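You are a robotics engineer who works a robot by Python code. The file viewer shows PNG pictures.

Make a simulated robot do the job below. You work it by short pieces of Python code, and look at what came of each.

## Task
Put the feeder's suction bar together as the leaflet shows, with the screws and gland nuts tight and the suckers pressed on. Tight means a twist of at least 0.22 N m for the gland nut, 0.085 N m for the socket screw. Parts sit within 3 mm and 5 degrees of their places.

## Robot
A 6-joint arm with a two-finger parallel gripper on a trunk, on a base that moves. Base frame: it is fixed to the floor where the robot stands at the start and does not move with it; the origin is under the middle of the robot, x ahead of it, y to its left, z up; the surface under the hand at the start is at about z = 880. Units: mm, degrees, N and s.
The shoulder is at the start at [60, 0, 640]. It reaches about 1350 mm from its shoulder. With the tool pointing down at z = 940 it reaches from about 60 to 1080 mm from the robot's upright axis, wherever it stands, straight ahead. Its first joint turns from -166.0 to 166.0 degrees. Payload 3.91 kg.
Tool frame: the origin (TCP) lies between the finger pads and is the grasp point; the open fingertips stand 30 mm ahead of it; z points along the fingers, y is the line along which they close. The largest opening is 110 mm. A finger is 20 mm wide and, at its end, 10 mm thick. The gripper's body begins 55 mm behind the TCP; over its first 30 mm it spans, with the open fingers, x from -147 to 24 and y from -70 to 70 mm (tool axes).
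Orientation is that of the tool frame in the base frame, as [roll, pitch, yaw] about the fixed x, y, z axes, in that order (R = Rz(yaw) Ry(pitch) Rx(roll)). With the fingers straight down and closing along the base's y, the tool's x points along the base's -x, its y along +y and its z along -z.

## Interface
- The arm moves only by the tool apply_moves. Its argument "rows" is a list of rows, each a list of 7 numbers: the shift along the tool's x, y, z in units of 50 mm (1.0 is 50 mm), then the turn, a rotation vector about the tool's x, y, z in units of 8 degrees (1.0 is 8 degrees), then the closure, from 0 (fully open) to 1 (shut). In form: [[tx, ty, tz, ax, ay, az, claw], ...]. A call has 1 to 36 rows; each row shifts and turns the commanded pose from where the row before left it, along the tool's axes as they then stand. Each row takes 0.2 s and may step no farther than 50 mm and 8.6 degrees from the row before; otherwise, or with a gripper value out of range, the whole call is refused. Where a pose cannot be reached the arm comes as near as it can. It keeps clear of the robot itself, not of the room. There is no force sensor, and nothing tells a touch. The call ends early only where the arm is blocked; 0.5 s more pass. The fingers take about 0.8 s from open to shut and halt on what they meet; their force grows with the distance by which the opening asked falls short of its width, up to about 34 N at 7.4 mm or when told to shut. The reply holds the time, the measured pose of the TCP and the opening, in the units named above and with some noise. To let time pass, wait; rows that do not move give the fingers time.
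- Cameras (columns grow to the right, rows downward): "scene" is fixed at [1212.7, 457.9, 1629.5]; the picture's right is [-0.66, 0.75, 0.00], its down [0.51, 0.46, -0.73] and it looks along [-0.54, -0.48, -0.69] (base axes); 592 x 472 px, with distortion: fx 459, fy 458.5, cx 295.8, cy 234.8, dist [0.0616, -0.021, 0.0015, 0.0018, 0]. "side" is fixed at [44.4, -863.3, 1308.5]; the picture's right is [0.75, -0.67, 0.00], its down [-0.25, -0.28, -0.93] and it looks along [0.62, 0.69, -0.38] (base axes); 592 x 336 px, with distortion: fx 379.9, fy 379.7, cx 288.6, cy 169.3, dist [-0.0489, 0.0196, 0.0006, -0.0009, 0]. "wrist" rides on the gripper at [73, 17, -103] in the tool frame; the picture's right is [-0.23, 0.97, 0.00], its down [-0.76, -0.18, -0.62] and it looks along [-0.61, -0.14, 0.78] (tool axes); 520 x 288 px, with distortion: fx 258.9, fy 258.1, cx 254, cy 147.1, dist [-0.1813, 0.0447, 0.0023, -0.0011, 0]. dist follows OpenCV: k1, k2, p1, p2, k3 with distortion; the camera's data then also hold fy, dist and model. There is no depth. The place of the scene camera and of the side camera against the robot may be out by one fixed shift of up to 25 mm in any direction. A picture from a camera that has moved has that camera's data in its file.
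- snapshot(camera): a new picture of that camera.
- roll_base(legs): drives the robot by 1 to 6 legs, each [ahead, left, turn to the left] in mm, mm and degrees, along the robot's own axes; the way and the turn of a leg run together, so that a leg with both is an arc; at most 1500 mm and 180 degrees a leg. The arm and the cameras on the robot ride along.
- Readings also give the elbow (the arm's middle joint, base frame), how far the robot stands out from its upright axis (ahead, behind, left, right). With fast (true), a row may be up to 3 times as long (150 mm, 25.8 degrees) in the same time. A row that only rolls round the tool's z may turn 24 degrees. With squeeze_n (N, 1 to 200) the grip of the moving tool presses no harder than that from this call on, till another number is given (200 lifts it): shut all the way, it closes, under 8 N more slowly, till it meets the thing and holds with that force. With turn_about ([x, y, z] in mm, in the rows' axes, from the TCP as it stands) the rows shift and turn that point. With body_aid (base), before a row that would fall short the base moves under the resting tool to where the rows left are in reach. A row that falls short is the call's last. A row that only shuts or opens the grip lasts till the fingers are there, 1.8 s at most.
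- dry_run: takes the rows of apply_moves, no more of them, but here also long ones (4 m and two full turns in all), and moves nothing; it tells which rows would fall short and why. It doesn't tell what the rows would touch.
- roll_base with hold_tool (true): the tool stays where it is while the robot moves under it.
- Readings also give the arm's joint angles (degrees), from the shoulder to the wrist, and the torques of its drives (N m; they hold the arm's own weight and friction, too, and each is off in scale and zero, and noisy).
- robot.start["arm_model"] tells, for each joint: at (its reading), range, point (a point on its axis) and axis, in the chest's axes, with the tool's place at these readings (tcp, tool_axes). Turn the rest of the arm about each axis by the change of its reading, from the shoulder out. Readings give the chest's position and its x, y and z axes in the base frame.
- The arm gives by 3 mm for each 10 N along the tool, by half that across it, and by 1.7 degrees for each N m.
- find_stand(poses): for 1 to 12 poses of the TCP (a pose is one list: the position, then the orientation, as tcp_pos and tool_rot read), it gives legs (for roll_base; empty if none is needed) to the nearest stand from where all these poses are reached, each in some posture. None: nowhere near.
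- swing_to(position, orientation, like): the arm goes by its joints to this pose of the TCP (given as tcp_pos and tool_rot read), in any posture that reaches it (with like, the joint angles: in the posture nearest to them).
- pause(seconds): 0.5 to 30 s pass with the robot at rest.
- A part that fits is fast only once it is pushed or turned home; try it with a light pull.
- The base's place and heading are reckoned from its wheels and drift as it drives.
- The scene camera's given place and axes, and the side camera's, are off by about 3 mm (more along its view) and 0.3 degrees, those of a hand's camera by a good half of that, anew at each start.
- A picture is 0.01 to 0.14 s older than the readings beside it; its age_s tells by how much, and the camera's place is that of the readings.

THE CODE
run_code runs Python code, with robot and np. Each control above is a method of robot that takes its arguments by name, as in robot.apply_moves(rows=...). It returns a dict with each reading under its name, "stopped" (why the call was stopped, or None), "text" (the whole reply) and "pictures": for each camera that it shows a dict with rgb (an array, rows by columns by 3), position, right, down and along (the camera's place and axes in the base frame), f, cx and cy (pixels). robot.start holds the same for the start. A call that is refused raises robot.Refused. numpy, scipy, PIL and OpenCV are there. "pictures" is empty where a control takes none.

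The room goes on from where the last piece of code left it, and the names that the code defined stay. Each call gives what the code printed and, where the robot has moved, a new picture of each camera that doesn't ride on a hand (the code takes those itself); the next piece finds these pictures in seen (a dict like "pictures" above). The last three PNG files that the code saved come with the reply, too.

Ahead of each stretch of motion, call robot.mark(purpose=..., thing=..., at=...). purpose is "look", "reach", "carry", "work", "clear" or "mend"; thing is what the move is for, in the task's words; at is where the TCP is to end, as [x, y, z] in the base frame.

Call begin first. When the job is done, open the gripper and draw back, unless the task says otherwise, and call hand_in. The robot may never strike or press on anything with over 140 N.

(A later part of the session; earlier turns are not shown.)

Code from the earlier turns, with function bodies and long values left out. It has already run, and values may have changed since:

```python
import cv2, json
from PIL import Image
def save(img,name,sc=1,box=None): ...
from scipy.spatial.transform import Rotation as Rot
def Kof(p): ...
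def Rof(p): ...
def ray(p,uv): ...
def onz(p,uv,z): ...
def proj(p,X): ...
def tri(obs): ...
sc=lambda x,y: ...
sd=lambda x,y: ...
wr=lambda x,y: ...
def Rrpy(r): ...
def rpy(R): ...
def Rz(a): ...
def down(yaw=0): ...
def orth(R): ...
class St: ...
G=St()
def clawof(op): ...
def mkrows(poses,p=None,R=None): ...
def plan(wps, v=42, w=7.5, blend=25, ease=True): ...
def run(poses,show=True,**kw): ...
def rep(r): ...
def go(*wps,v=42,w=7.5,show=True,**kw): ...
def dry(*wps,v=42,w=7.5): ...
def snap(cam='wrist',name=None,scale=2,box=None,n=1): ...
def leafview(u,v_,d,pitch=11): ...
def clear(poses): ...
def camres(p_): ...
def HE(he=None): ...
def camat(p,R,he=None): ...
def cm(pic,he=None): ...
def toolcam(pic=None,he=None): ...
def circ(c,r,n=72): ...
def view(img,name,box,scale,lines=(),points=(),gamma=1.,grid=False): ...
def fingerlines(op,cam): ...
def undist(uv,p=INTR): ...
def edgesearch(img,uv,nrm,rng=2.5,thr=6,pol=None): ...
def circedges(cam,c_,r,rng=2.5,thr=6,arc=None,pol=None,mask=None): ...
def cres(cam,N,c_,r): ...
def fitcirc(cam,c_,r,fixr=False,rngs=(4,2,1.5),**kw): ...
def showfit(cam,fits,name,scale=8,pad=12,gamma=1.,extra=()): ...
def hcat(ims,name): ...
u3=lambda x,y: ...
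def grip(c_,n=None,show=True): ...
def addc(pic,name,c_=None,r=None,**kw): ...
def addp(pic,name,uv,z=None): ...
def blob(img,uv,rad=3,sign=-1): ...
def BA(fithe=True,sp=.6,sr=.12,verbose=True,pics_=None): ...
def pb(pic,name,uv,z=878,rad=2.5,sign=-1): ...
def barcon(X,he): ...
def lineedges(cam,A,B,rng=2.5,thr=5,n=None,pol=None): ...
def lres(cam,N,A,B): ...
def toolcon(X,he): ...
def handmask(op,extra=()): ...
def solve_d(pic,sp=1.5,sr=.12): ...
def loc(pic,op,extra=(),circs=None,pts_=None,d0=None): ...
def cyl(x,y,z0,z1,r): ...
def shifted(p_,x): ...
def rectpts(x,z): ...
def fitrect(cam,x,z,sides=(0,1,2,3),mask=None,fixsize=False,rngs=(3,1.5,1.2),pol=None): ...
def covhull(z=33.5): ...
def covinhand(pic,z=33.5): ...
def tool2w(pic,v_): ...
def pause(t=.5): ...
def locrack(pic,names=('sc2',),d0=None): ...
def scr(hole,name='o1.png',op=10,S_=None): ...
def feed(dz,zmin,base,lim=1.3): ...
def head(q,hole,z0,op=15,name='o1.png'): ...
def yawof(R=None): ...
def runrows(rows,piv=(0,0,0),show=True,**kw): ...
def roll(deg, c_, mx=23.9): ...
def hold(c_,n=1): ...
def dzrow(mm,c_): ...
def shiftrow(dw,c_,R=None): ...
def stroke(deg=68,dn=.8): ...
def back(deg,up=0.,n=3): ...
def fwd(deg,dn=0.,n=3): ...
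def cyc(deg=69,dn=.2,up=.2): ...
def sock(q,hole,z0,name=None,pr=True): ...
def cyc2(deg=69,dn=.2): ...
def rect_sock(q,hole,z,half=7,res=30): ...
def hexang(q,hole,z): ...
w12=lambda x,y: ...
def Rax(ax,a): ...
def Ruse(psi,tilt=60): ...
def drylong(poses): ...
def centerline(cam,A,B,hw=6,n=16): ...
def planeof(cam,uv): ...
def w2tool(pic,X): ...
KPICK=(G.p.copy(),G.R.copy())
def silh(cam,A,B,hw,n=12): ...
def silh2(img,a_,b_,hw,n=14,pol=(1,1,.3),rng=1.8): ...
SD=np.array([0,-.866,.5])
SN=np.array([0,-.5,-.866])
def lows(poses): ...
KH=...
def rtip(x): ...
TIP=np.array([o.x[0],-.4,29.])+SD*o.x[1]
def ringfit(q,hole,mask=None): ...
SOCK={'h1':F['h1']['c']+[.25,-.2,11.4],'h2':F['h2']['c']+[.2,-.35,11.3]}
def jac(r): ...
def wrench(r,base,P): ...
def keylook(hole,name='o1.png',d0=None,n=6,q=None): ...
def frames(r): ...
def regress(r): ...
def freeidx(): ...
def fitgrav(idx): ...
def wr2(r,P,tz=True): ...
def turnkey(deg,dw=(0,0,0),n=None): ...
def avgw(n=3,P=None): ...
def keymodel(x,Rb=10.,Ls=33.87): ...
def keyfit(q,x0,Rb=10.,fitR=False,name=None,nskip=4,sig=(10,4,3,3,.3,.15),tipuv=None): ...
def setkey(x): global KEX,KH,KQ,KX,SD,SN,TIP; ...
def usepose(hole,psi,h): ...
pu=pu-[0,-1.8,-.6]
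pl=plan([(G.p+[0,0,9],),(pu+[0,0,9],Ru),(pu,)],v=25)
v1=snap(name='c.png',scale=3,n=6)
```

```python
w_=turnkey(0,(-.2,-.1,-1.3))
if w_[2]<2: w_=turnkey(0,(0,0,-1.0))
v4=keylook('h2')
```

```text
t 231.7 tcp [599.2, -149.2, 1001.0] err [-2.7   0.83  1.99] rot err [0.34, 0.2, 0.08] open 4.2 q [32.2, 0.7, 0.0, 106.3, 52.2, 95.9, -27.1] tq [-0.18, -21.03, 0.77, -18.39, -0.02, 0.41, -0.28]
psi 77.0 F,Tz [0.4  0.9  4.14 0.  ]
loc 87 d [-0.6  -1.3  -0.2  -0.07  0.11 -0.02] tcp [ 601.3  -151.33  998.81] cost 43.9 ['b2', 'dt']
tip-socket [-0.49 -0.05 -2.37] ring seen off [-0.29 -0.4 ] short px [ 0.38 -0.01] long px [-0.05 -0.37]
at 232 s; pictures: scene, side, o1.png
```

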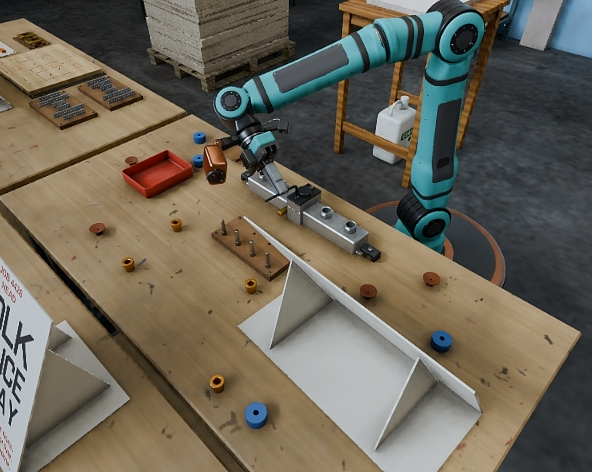

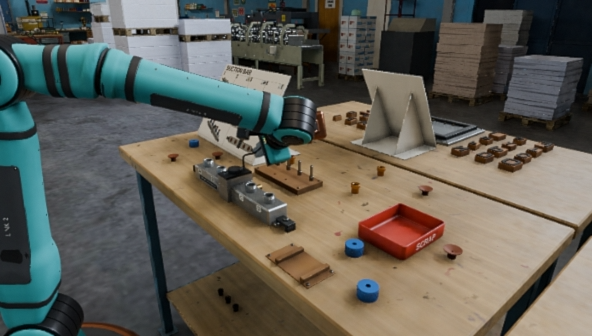

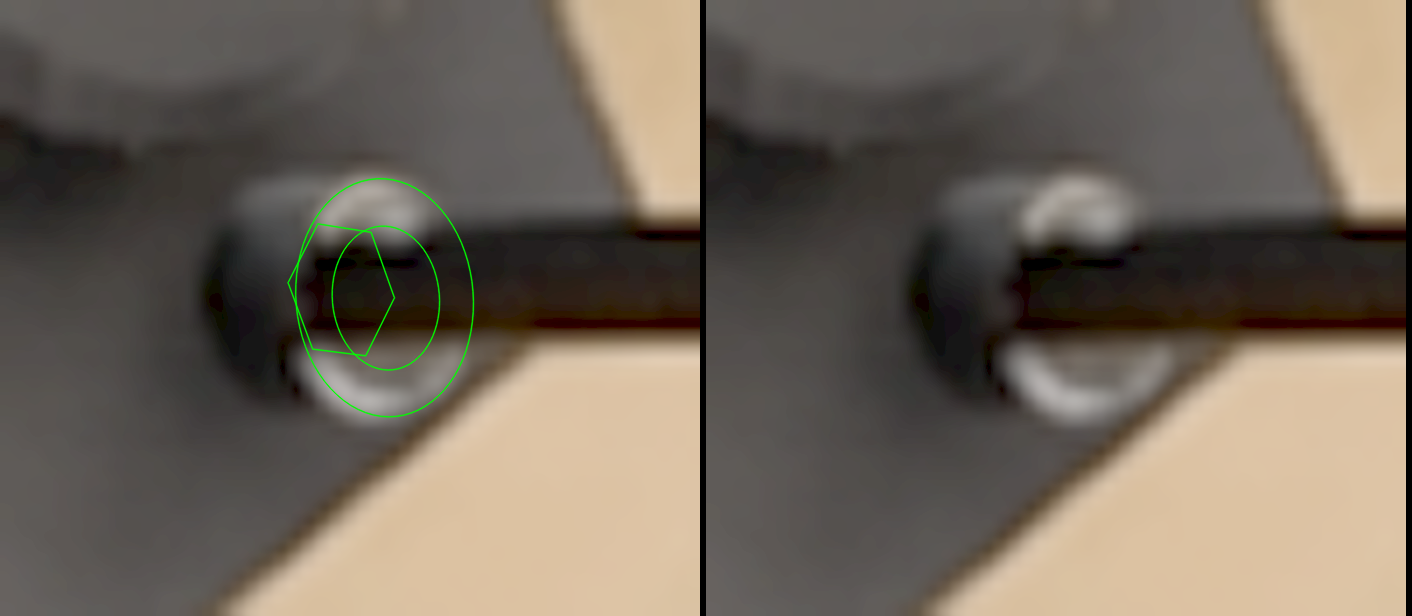

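```python
cpos=HE()[0];u_=(TIP-cpos)/np.linalg.norm(TIP-cpos);TIP=TIP-u_*3.15;print(TIP)
e_=tool2w(v4,TIP)-SOCK['h2']+[.2,.25,0];print(e_)
p0=G.p.copy()
run([(p0+[0,0,2.3],G.R,1),(p0+[-e_[0],-e_[1],2.0],G.R,1)])
v5=keylook('h2')
```

```text
[ 42.42 -27.48  43.2 ]
[-1.38 -1.56  0.01]
t 232.7 tcp [601.4, -146.7, 1001.7] err [-1.88  1.77  0.69] rot err [0.08, -0.05, 0.27] open 4.2 q [31.9, 0.6, 0.0, 106.2, 52.1, 95.6, -27.2] tq [-0.94, -24.17, 0.95, -19.86, 0.96, 0.82, -0.14]
loc 88 d [-0.32 -1.62 -1.62 -0.06  0.03  0.09] tcp [ 602.96 -150.09  999.39] cost 35.8 ['b2', 'r2']
tip-socket [ 0.1  -0.64  0.54] ring seen off [-0.01 -0.01] short px [ 0.78 -0.09] long px [ 0.12 -0.1 ]
at 233 s; pictures: scene, side, o1.png
```

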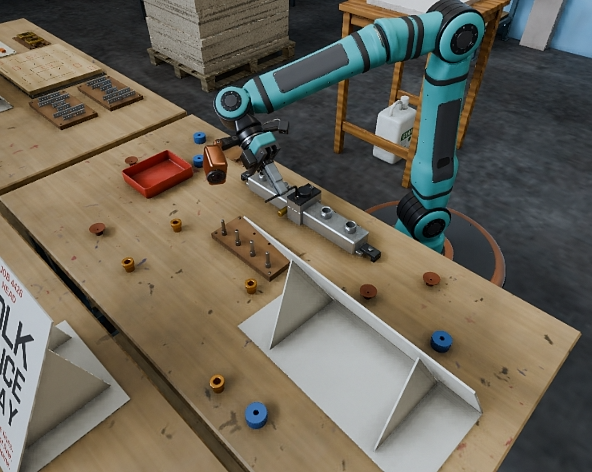

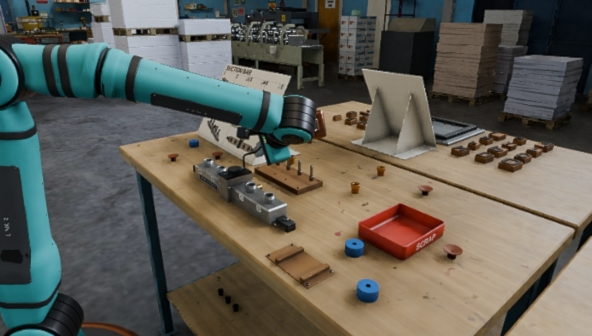

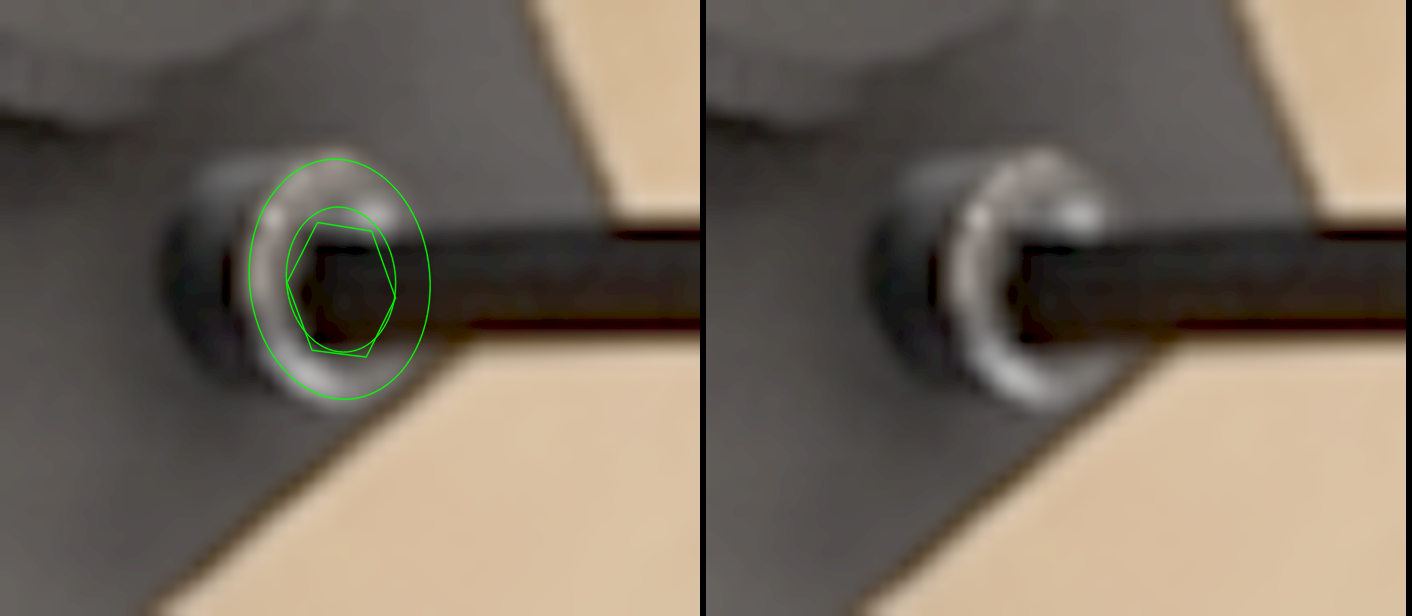

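```python
p0=G.p.copy()
r=run([(p0+[0,.55,-.2],G.R,1),(p0+[0,.55,-1.7],G.R,1)]);print(wr2(r,G.p+G.R@TIP))
v6=keylook('h2')
```

```text
t 233.2 tcp [601.5, -146.7, 1001.5] err [-1.78  1.22  2.19] rot err [0.1, 0.04, 0.17] open 4.2 q [31.9, 0.7, 0.0, 106.2, 52.1, 95.7, -27.2] tq [-0.44, -22.69, 0.52, -19.25, 0.7, 0.68, -0.16]
[-0.03 -0.48  1.44  0.04]
loc 89 d [-0.33 -2.04 -0.11 -0.06  0.04  0.08] tcp [ 602.94 -149.95  999.19] cost 35.7 ['b2', 'r2']
tip-socket [ 0.08 -0.49  0.35] ring seen off [-0.02 -0.03] short px [ 0.86 -0.11] long px [ 0.11 -0.08]
at 233 s; pictures: scene, side, o1.png
```

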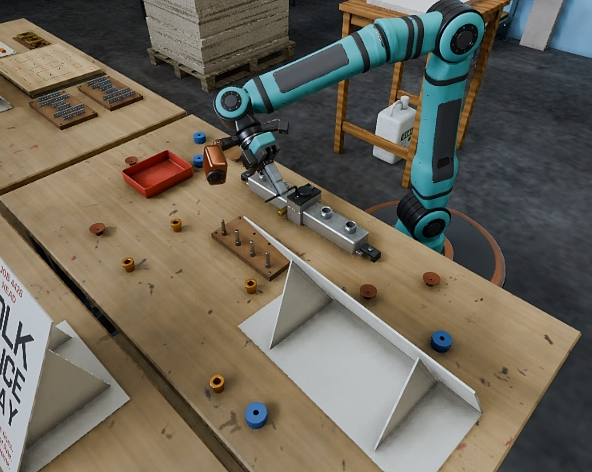

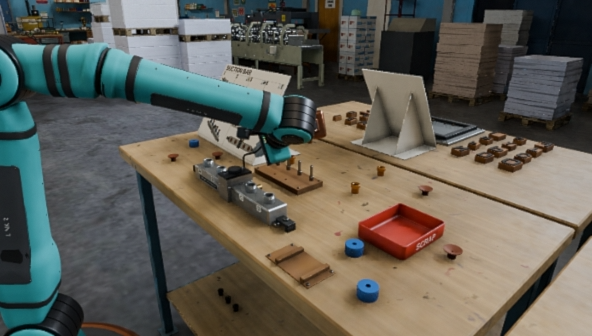

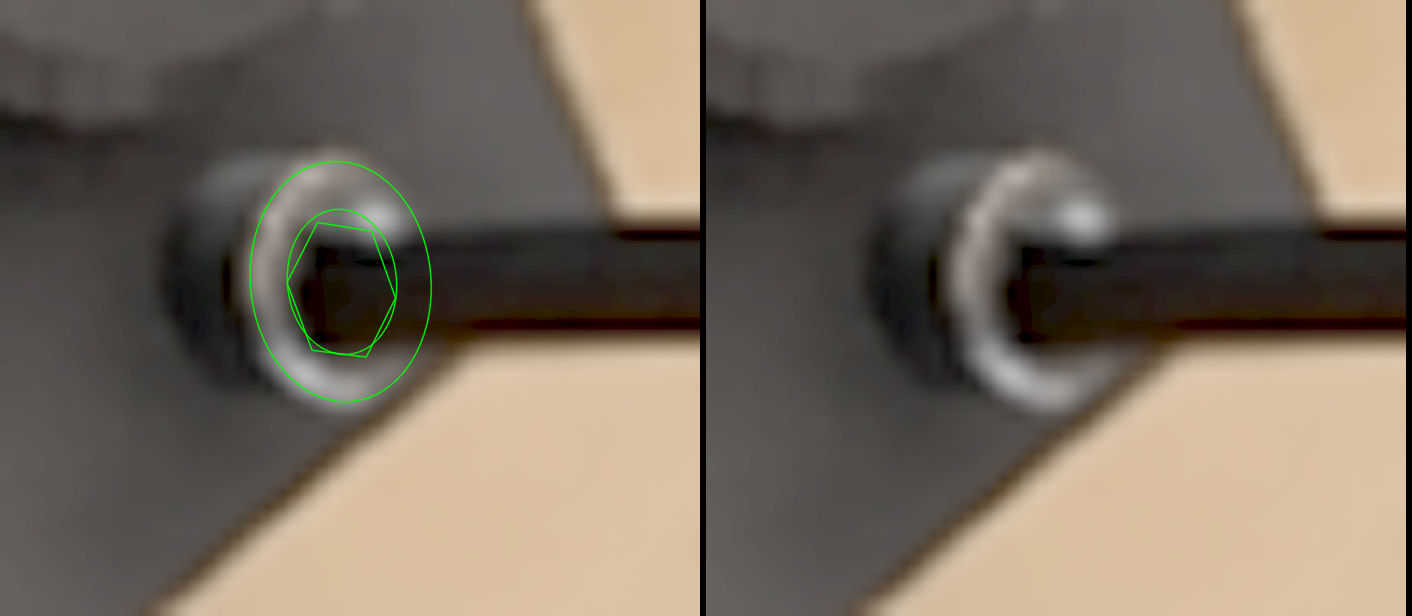

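```python
turnkey(8,(.1,.3,-.7),n=3)
v7=keylook('h2')
```

```text
t 234.3 tcp [598.4, -151.6, 1000.3] err [-0.68  0.72  1.69] rot err [0.56, 0.4, 0.08] open 4.2 q [33.1, -1.4, 0.0, 108.7, 54.5, 90.5, -23.1] tq [0.75, -21.23, 0.77, -19.27, 0.49, 0.18, -0.27]
psi 69.0 F,Tz [-0.68  1.67  1.8   0.06]
loc 90 d [ 0.11 -1.36 -0.58 -0.02  0.1  -0.04] tcp [ 599.19 -153.69  998.02] cost 58.9 ['b2', 'r2', 'db', 'dt']
tip-socket [ 0.64  0.59 -0.77] ring seen off [-0.02 -0.06] short px [ 0.41 -0.01] long px [-0.37 -0.27]
at 234 s; pictures: scene, side, o1.png
```

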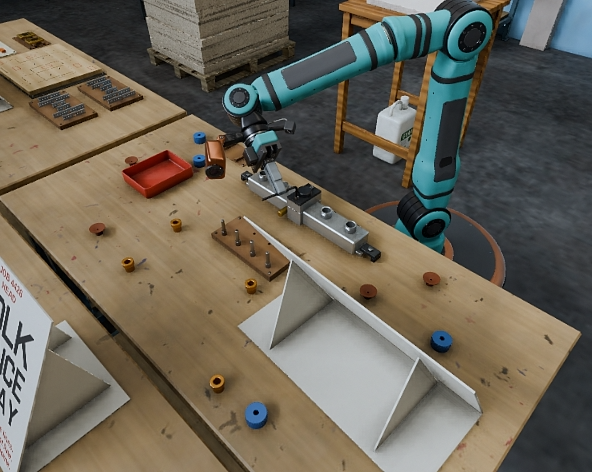

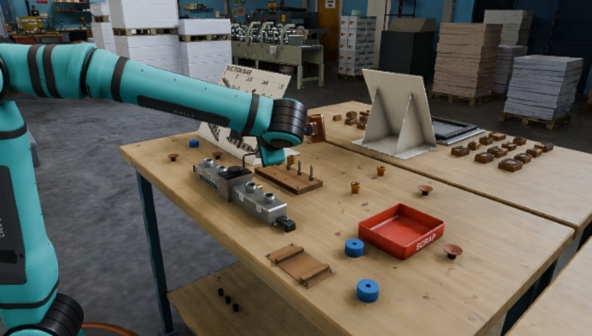

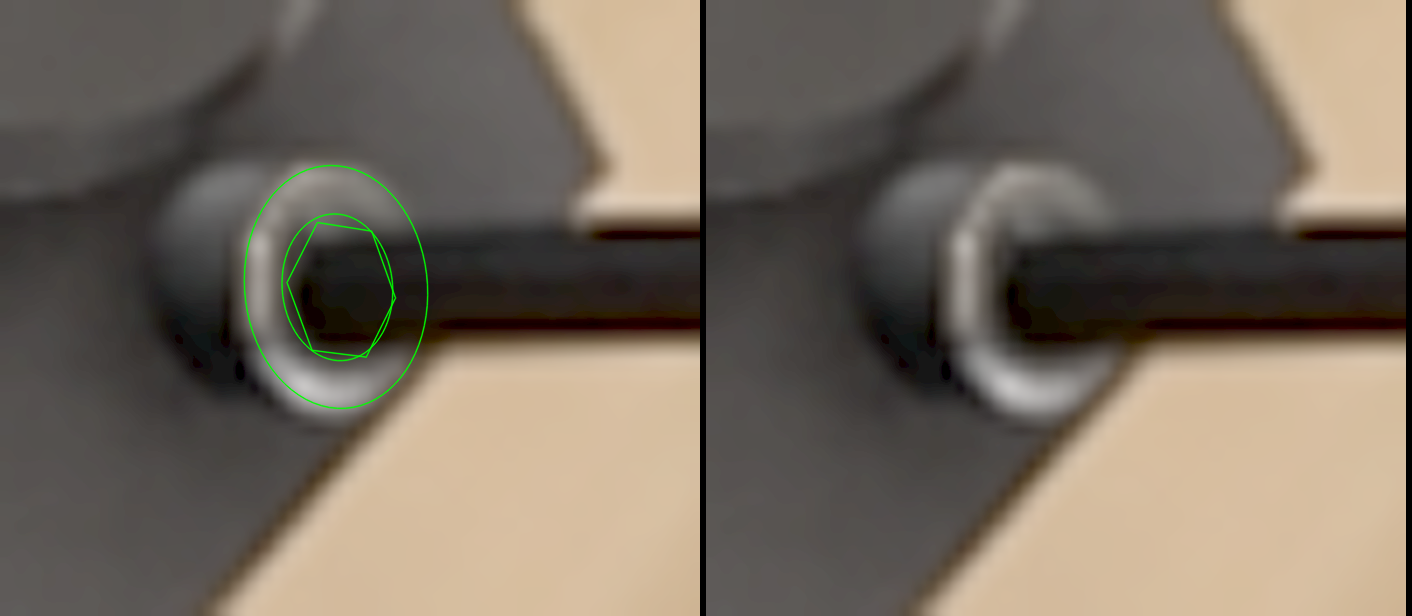

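```python
turnkey(8,(0,0,-.5),n=3)
v8=keylook('h2')
```

```text
t 235.3 tcp [593.5, -155.5, 997.7] err [-0.67  0.88 -0.41] rot err [0.33, 0.01, 0.28] open 4.2 q [34.2, -3.8, 0.0, 111.3, 56.5, 84.9, -19.9] tq [1.05, -16.38, 0.88, -20.43, 0.56, -0.13, -0.28]
psi 61.0 F,Tz [-1.62  2.82  1.44  0.05]
loc 91 d [-0.22 -1.26 -0.92 -0.02 -0.    0.08] tcp [ 593.95 -157.65  997.19] cost 56.2 ['b2', 'r2', 'db', 'dt']
tip-socket [ 0.32  0.63 -1.66] ring seen off [ 0.01 -0.07] short px [ 0.48 -0.1 ] long px [-0.37 -0.27]
at 235 s; pictures: scene, side, o1.png
```

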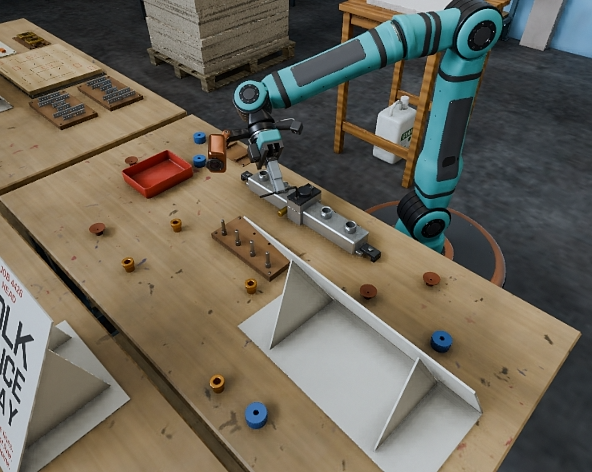

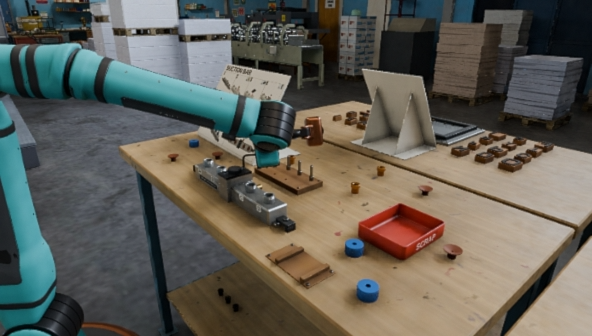

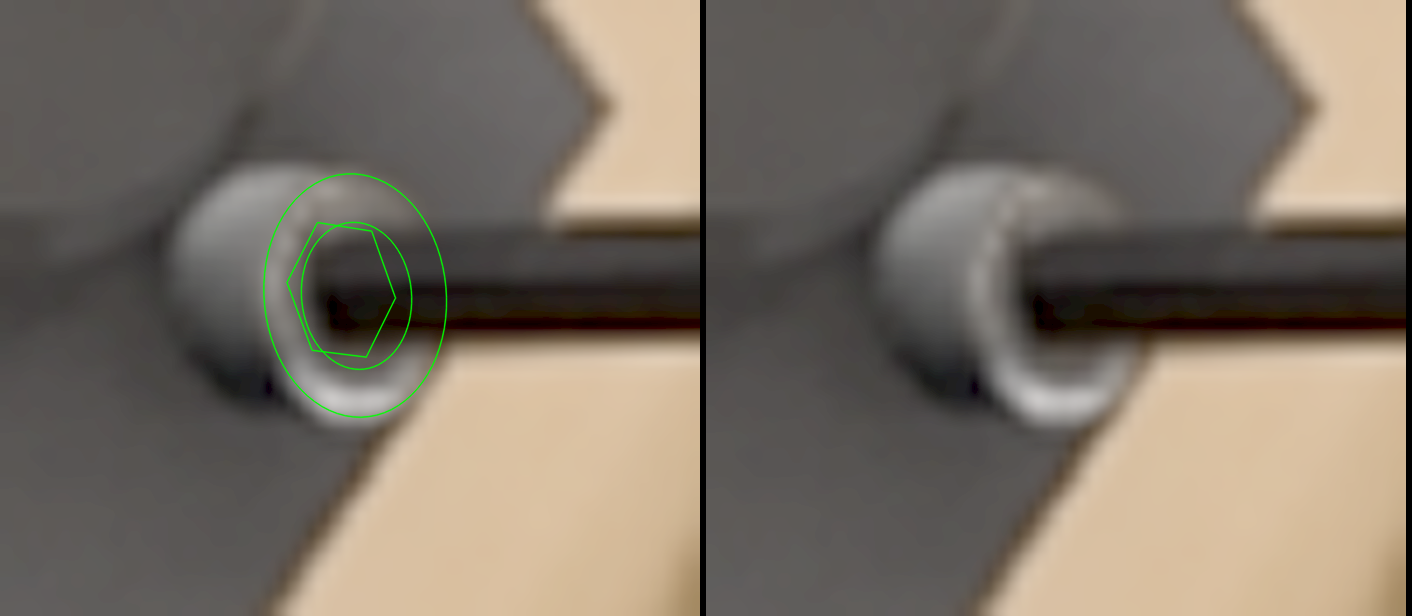

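```python
turnkey(0,(-.25,.4,-1.4))
v9=keylook('h2')
```

```text
t 235.6 tcp [593.6, -155.5, 997.6] err [-0.32  0.48  0.89] rot err [0.42, 0.19, 0.28] open 4.2 q [34.1, -3.8, 0.0, 111.3, 56.4, 84.8, -19.8] tq [-0.47, -16.81, 1.03, -18.47, 0.36, -0.07, -0.34]
psi 61.0 F,Tz [-1.82  0.21  4.25 -0.  ]
loc 92 d [ 0.06 -1.64  0.48 -0.08  0.05  0.04] tcp [ 593.98 -157.63  997.19] cost 51.6 ['b2', 'r2', 'db', 'dt']
tip-socket [ 0.33  0.61 -1.68] ring seen off [-0.01 -0.02] short px [ 0.44 -0.07] long px [-0.39 -0.26]
at 236 s; pictures: scene, side, o1.png
```

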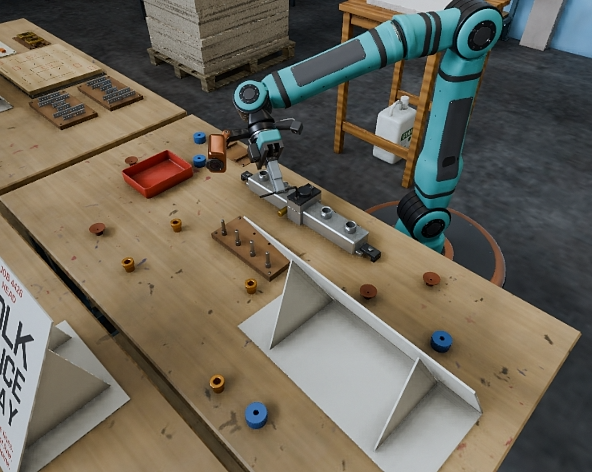

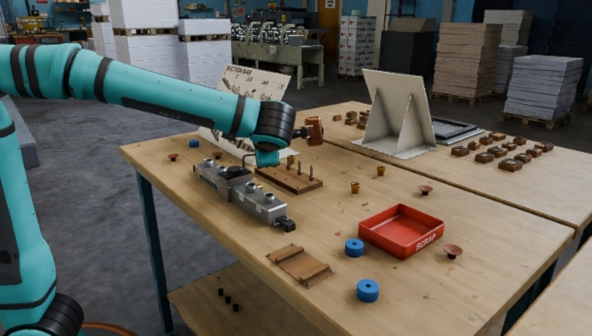

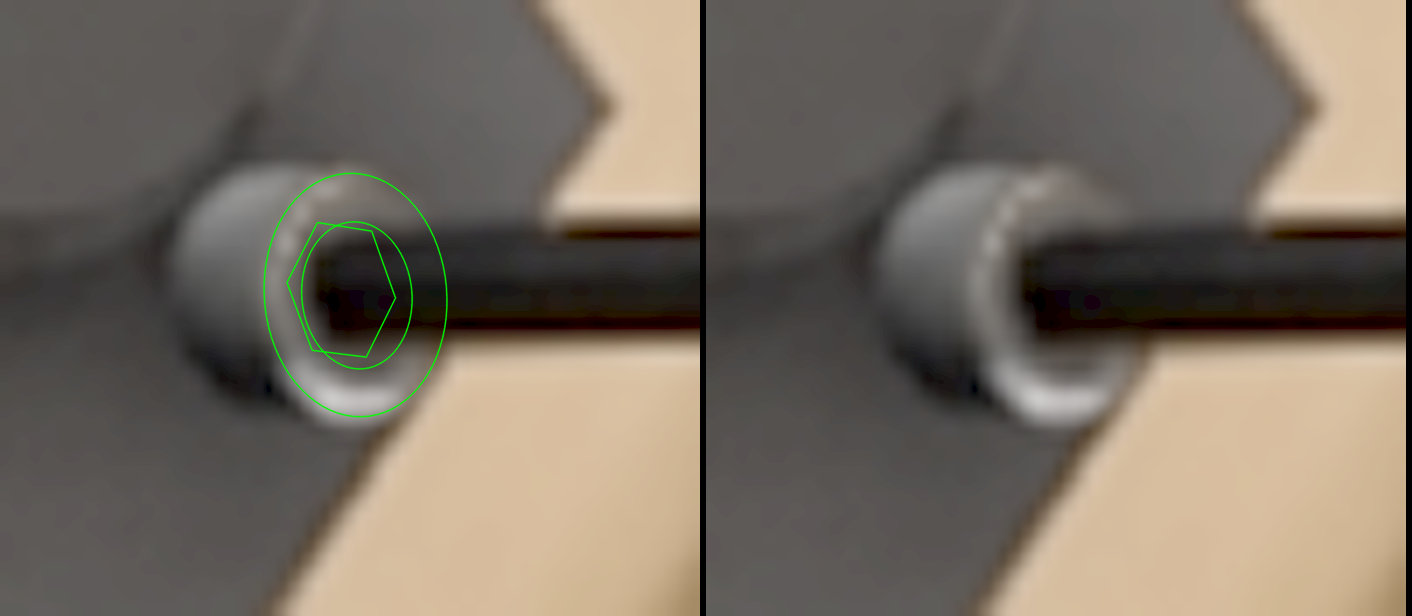

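```python
keylook('h2')
print(avgw(2))
```

```text
loc 93 d [ 0.07 -1.63  0.46 -0.09  0.06  0.03] tcp [ 593.99 -157.61  997.17] cost 53.4 ['b2', 'r2', 'db', 'dt']
tip-socket [ 0.34  0.63 -1.69] ring seen off [-0.02 -0.01] short px [ 0.43 -0.07] long px [-0.38 -0.27]
[0.38, -15.72, 0.73, -18.31, 0.07, -0.13, -0.34] [-1.11  1.28  4.81  0.06]
[0.48, -16.15, 0.75, -18.25, -0.01, -0.03, -0.29] [-0.33  1.38  4.63  0.13]
mean [-1.09  0.96  4.56  0.06]
[-1.09  0.96  4.56  0.06]
at 237 s; pictures: scene, side, o1.png
```

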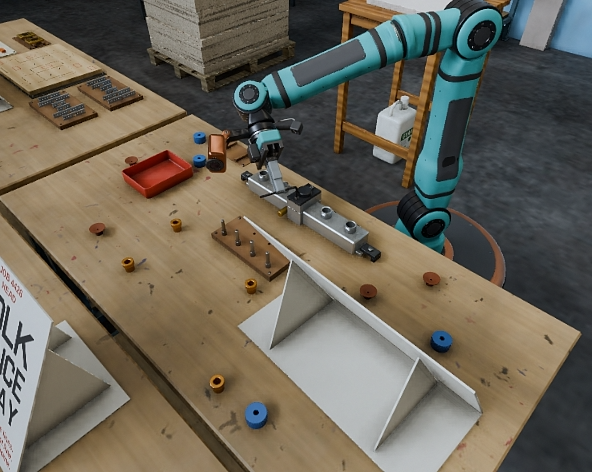

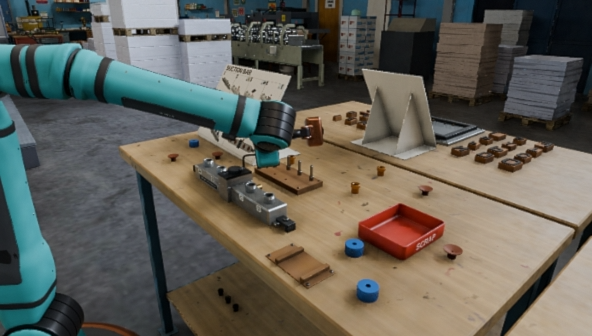

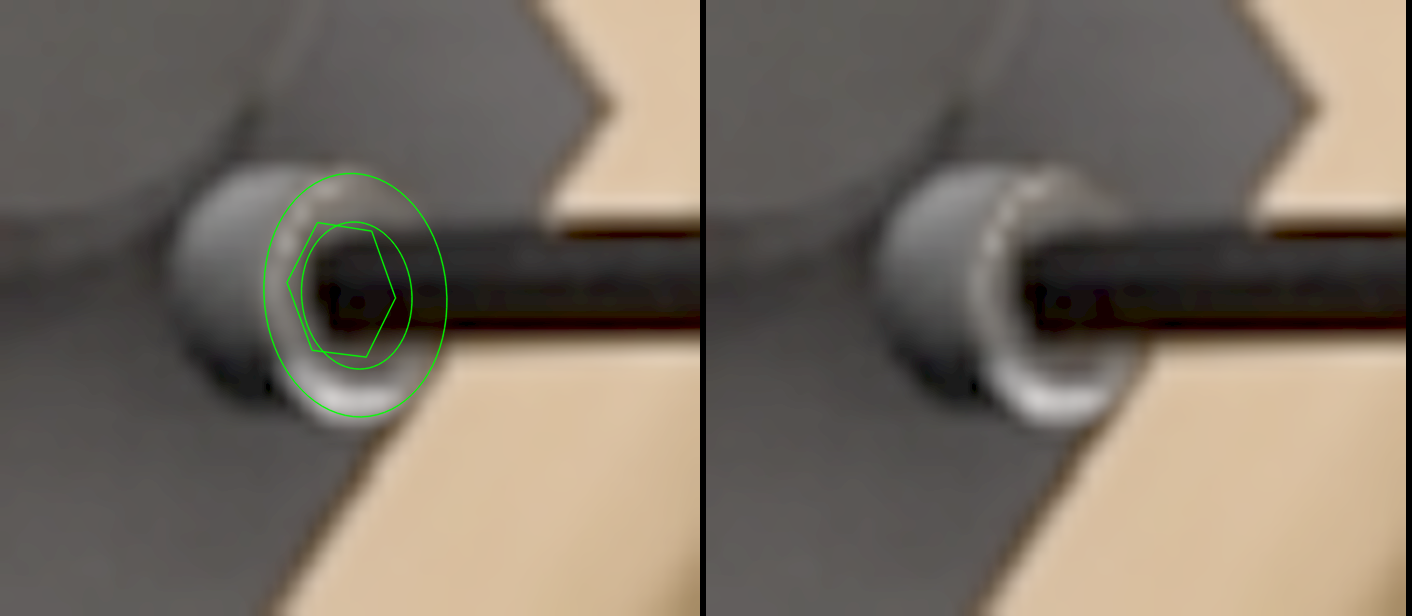

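```python
robot.mark(purpose='work',thing='socket screw',at=(G.p).tolist())
turnkey(8)
avgw(2);keylook('h2')
```

```text
t 237.5 tcp [588.4, -157.5, 997.5] err [-0.1   1.82  0.79] rot err [0.27, -0.12, 0.28] open 4.2 q [34.9, -6.4, 0.0, 113.9, 58.2, 79.0, -16.2] tq [1.54, -16.1, 0.81, -17.13, -0.36, 0.85, -0.14]
psi 53.0 F,Tz [4.45 0.91 3.54 0.25]
[-0.01, -15.32, 1.0, -17.79, -0.49, 1.11, -0.04] [5.27 0.19 3.43 0.28]
[0.65, -15.71, 0.22, -17.06, -0.32, 1.06, -0.04] [ 4.79 -0.42  3.73  0.32]
mean [4.83 0.23 3.57 0.28]
loc 94 d [ 0.28 -1.96  0.26  0.01  0.06 -0.13] tcp [ 588.78 -161.28  996.97] cost 73.4 ['b2', 'r2', 'db', 'dt']
tip-socket [ 0.66  0.45 -1.83] ring seen off [-0.02  0.05] short px [-0.38  0.71] long px [0.38 0.01]
at 239 s; pictures: scene, side, o1.png
```

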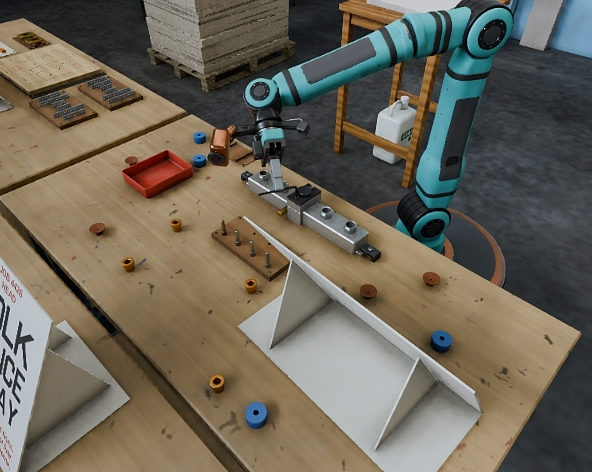

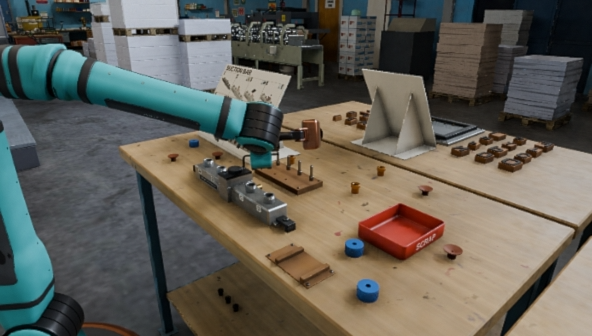

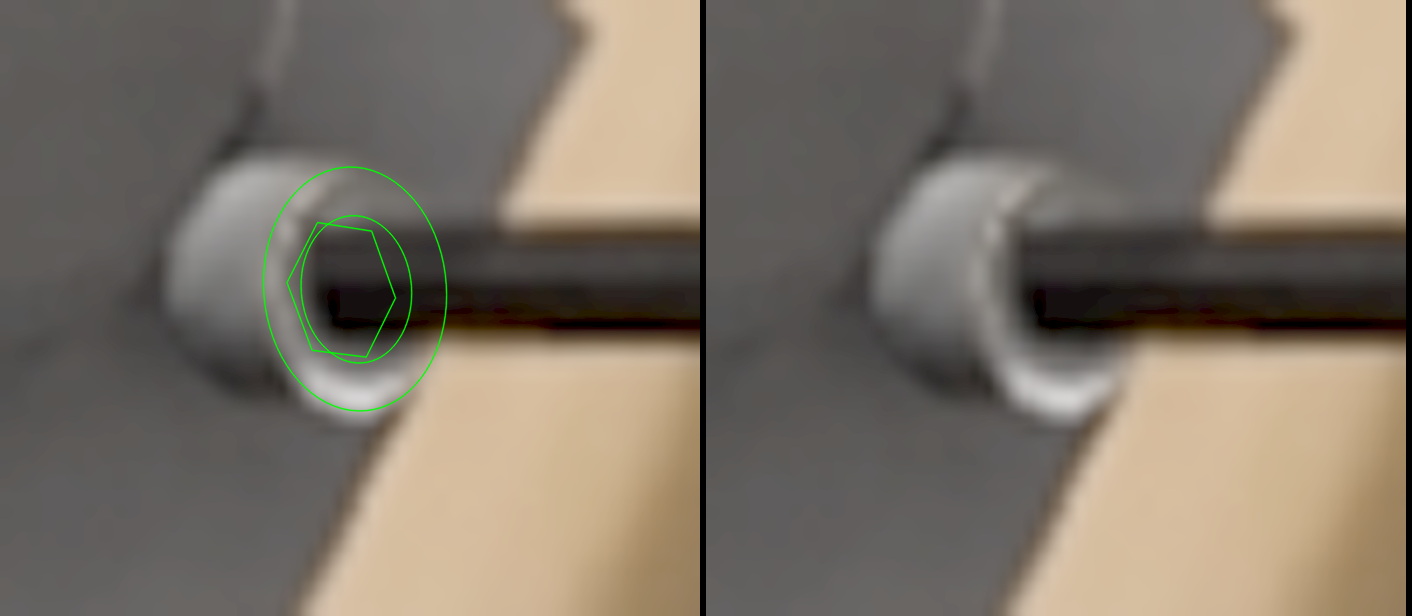

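```python
robot.mark(purpose='clear',thing='hex key',at=(G.p+[0,0,9]).tolist())
turnkey(-2.5)
r=go((G.p+[0,0,4],None,1));print(wr2(r,G.p+G.R@TIP))
q=keylook('h2')
```

```text
t 239.3 tcp [589.5, -157.3, 998.3] err [-0.74  1.06  1.59] rot err [-0.0, -0.16, -0.13] open 4.2 q [34.7, -5.8, 0.0, 113.2, 57.6, 80.3, -17.3] tq [0.74, -17.12, 0.86, -19.28, 0.27, 0.8, -0.14]
psi 55.5 F,Tz [2.59 1.11 0.87 0.1 ]
t 239.9 tcp [589.2, -157.1, 1001.6] err [-1.04  1.26  0.89] rot err [0.0, -0.16, 0.17] open 4.2 q [34.6, -5.8, 0.0, 112.9, 57.4, 80.7, -17.1] tq [-0.09, -16.31, 1.19, -19.87, 0.8, 0.68, -0.15]
[ 0.28 -0.27  0.47  0.01]
loc 95 d [-0.57 -1.5  -0.82 -0.09  0.08 -0.04] tcp [ 589.67 -159.86  999.89] cost 65.4 ['b2', 'r2', 'db', 'dt']
tip-socket [-0.27  0.79  1.03] ring seen off [0.1  0.13] short px [-0.35  0.57] long px [ 0.27 -0.03]
at 240 s; pictures: scene, side, o1.png
```

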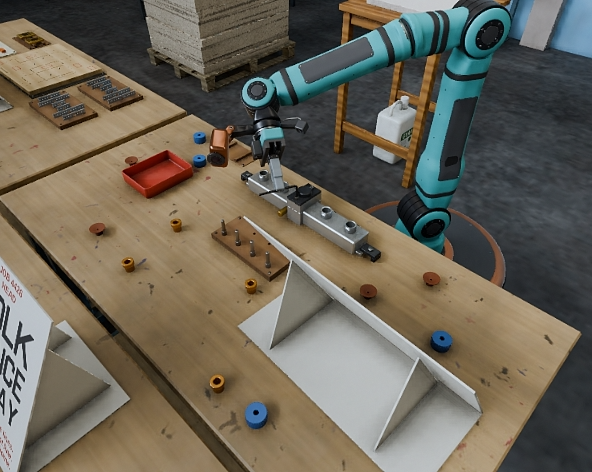

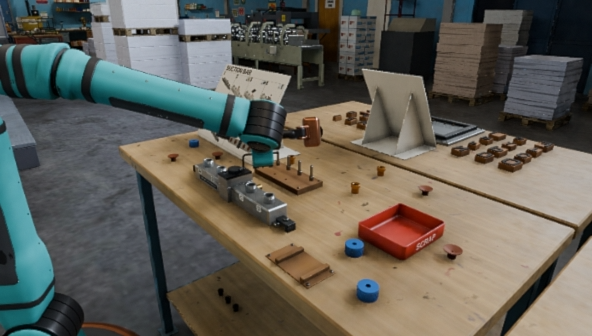

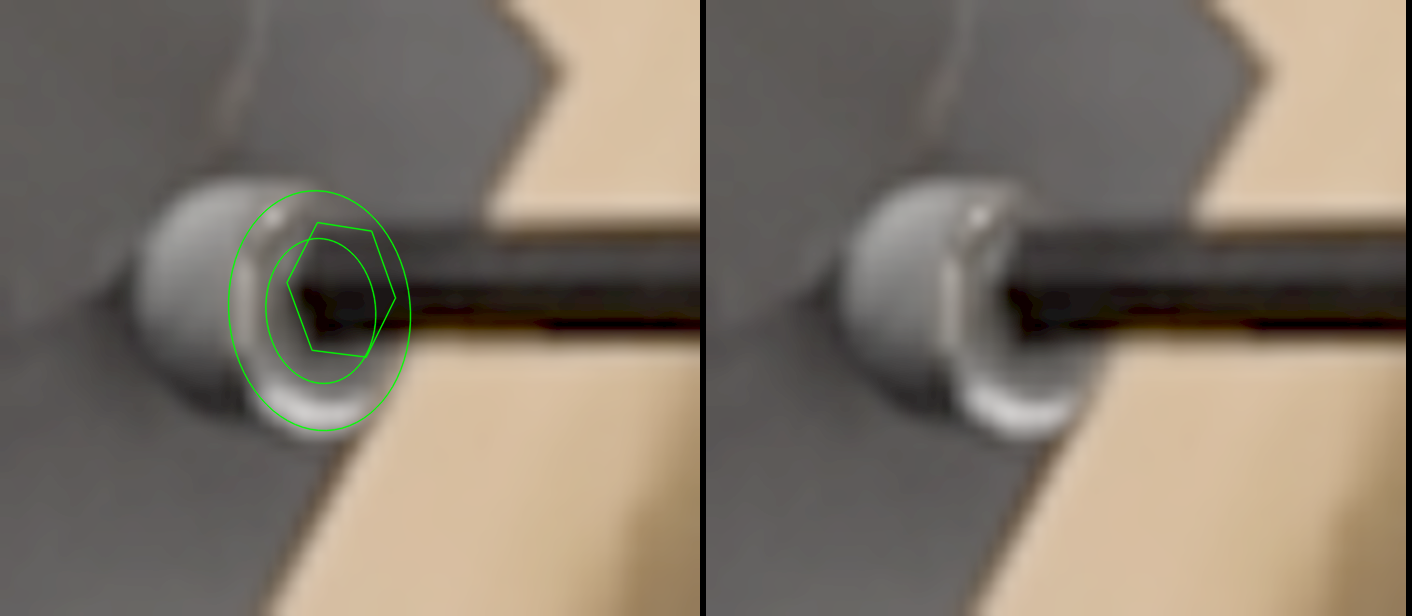

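```python
ids=[p['id'] for p in G.pics if p['cam']=='wrist' and np.linalg.norm(p['cmd'][0]-KPICK[0])<140]
for i in ids: print(i,G.pics[i]['cmd'][0],G.pics[i]['cmd'][2])
ims=[cv2.resize(G.pics[i]['rgb'],None,fx=1.5,fy=1.5,interpolation=cv2.INTER_CUBIC) for i in [ids[0],ids[1],ids[-1]]]+[cv2.resize(q['rgb'],None,fx=1.5,fy=1.5,interpolation=cv2.INTER_CUBIC)]
Image.fromarray(np.vstack([np.hstack(ims[:2]),np.hstack(ims[2:])])).save('o1.png')
print(SD,SN,KH)
try:
    keyfit(q,G.kx if hasattr(G,'kx') else [0,30,0,0,0,0],name='o2.png')
except Exception as e: print(e)
print([k for k in vars(G)])
```

```text
71 [ 409.9  -446.19  953.04] 0.8545454545454545
72 [ 429.5  -446.63  917.03] 0.8909090909090909
73 [ 429.5  -446.63  917.03] 1
74 [ 429.5  -446.63  952.03] 1.0
[ 0.03 -0.83  0.56] [-0.05 -0.56 -0.83] [array([[-50,  -4,  26],
       [-50,  -4,  32],
       [-50,   3,  26],
       [-50,   3,  32],
       [ 45,  -4,  26],
       [ 45,  -4,  32],
       [ 45,   3,  26],
       [ 45,   3,  32]]), array([[ 45.09, -28.38,  46.16],
       [ 44.12, -28.38,  48.49],
       [ 41.79, -28.38,  49.46],
       [ 39.46, -28.38,  48.49],
       [ 38.49, -28.38,  46.16],
       [ 39.46, -28.38,  43.82],
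       [ 41.79, -28.38,  42.86],
       [ 44.12, -28.38,  43.82],
       [ 43.96,  -1.01,  27.77],
       [ 42.99,  -1.01,  30.1 ],
       [ 40.66,  -1.01,  31.07],
       [ 38.33,  -1.01,  30.1 ],
       [ 37.36,  -1.01,  27.77],
       [ 38.33,  -1.01,  25.43],
       [ 40.66,  -1.01,  24.47],
       [ 42.99,  -1.01,  25.43]])]
95 x [ 3.79 34.84 -0.45  0.93  0.16 -0.02] Rb 10.0 sd [1.46 2.76 0.46 1.37] tip [ 41.75 -28.11  46.53] n 38 rms 0.15
['p', 'R', 'c', 'log', 'pics', 'r', 'he', 'lastd', 'gx']
at 240 s; pictures: o1.png, o2.png
```

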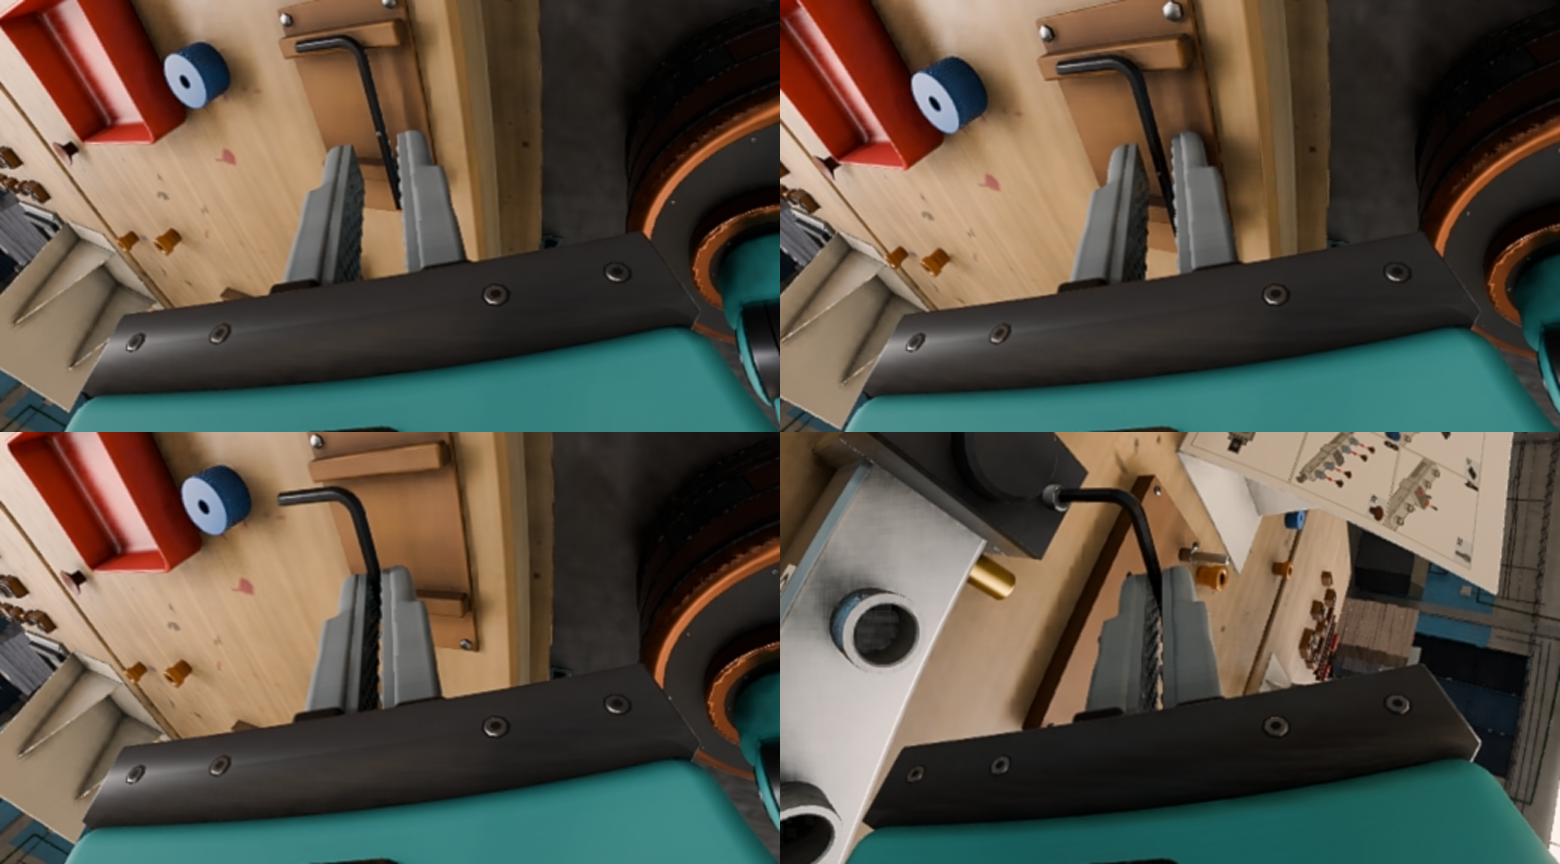

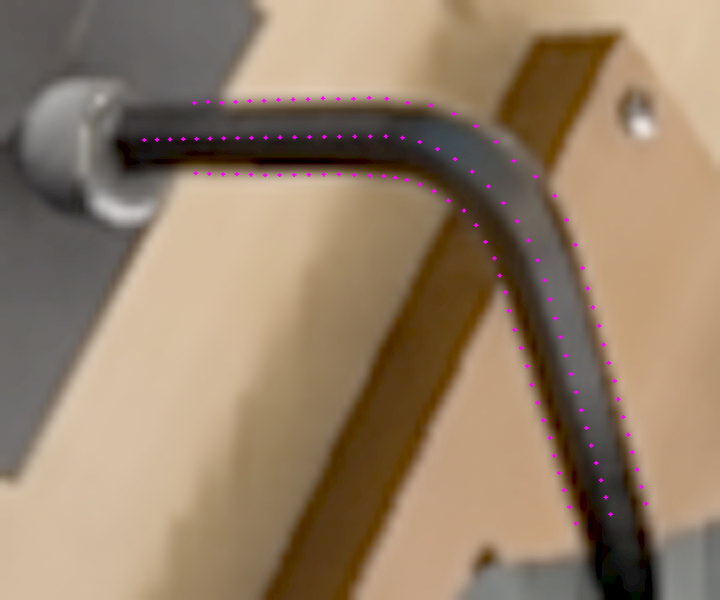

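```python
x74,_,_=keyfit(G.pics[74],[0,30,0,0,0,0])
x73,_,_=keyfit(G.pics[73],[0,30,0,0,0,0])
x95,_,_=keyfit(q,[3.8,34,0,0,0,0])
P73=keymodel(x73)[0];P95=keymodel(x95)[0]
W73=KPICK[0]+P73@KPICK[1].T;print(W73[[0,13,24,-1]])
Rput=KPICK[1]@KQ.T
pput=(W73-P95@Rput.T).mean(0);print(pput,Rput,(pput+P95@Rput.T-W73)[[0,13,24,-1]])
print(G.p,G.R)
mid=Rot.from_matrix(G.R)*Rot.from_rotvec(.75*(Rot.from_matrix(G.R).inv()*Rot.from_matrix(Rput)).as_rotvec())
poses=plan([(G.p+[0,0,25],None,1),(G.p+[-10,-30,55],G.R,1),((455,-400,1020),mid.as_matrix(),1),(pput+[0,0,40],Rput,1),(pput+[0,0,7],Rput,1)])
print(len(poses),lows(poses));drylong(poses)
```

```text
74 x [-3.91 36.09 -0.39 -0.18 -0.04 -0.06] Rb 10.0 sd [0.86 3.31 0.36 1.4 ] tip [ 39.07 -27.85  51.51] n 38 rms 0.15
73 x [-3.57 35.46 -0.5  -0.12 -0.04 -0.05] Rb 10.0 sd [0.88 3.3  0.36 1.38] tip [ 39.11 -28.06  51.04] n 37 rms 0.15
95 x [ 3.82 34.7  -0.43  0.95  0.15 -0.02] Rb 10.0 sd [1.46 2.76 0.46 1.38] tip [ 41.77 -28.16  46.46] n 38 rms 0.15
[[ 443.23 -459.77  891.02]
 [ 442.91 -477.67  890.04]
 [ 452.65 -487.76  888.21]
 [ 476.32 -488.01  885.13]]
[ 428.33 -447.74  913.94] [[-0.01 -0.85  0.53]
 [-1.    0.04  0.03]
 [-0.05 -0.53 -0.85]] [[ 0.66  0.44 -2.12]
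 [ 0.04  0.43 -1.  ]
 [-0.25  0.01  0.43]
 [-0.11 -1.    2.35]]
[ 590.24 -158.36 1000.71] [[-0.84  0.28  0.47]
 [ 0.55  0.48  0.68]
 [-0.03  0.83 -0.56]]
22 [(972, 207), (1001, 241), (998, 259), (992, 275), (986, 291), (981, 306), (977, 319), (973, 332), (970, 339), (968, 348), (967, 358), (966, 370), (966, 383), (967, 398), (968, 413), (970, 425), (961, 425), (951, 426), (941, 428), (928, 432), (905, 431), (886, 426)]
every row is in reach {'stopped': None, 'every row is in reach': ''}
at 240 s; pictures: scene, side
```

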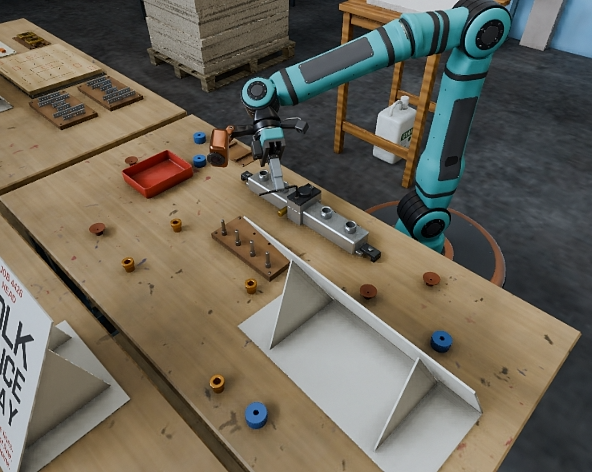

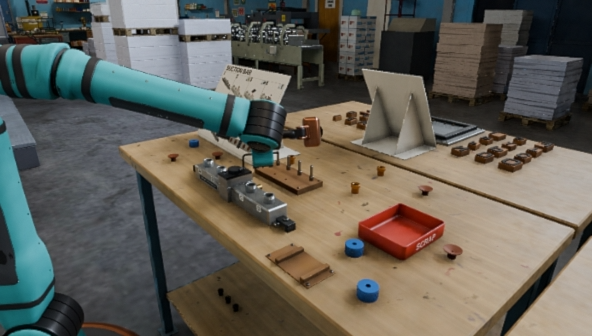

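```python
Qrel=Rax([0,1,0],5.5)@Rax([1,0,0],-0.5)
Rput=KPICK[1]@Qrel.T
Wg=KPICK[0]+KPICK[1]@np.array([0,-.4,29]);pput=Wg-Rput@np.array([0,-.4,29.8])
print(Wg,pput,(pput+P95@Rput.T-W73)[[0,13,24,-1]])
mid=Rot.from_matrix(G.R)*Rot.from_rotvec(.75*(Rot.from_matrix(G.R).inv()*Rot.from_matrix(Rput)).as_rotvec())
poses=plan([(G.p+[0,0,22],None,1),((455,-400,1015),mid.as_matrix(),1),(pput+[0,0,35],Rput,1),(pput+[0,0,5],Rput,1)])
print(len(poses),lows(poses))
robot.mark(purpose='carry',thing='hex key',at=pput.tolist())
r=run(poses);print(wr2(r,G.p+G.R@[0,0,30]))
q=snap(n=4)
ims=[cv2.resize(p_['rgb'][:150,130:350],None,fx=3.5,fy=3.5,interpolation=cv2.INTER_CUBIC) for p_ in (G.pics[73],q)]
hcat(ims,'o1.png')
```

```text
[ 443.45 -447.29  891.61] [ 428.83 -449.45  917.48] [[-0.15 -0.07  0.15]
 [-0.48 -0.08  0.65]
 [-0.64 -0.31  1.13]
 [-0.6  -0.85  1.63]]
21 [(971, 207), (966, 225), (962, 243), (959, 262), (956, 280), (954, 295), (952, 312), (951, 322), (951, 333), (951, 346), (952, 361), (954, 377), (956, 395), (959, 410), (962, 425), (954, 425), (945, 426), (936, 429), (926, 433), (905, 434), (887, 429)]
t 244.6 tcp [428.3, -448.7, 921.2] err [-0.53  0.75 -1.28] rot err [0.07, 0.21, 0.22] open 4.2 q [60.0, -4.3, 0.0, 112.9, 30.2, 63.6, -160.5] tq [-0.31, -18.73, 0.61, -20.19, 0.33, 0.43, 0.13]
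[ 0.26  0.17 -0.31  0.06]
at 245 s; pictures: scene, side, o1.png
```

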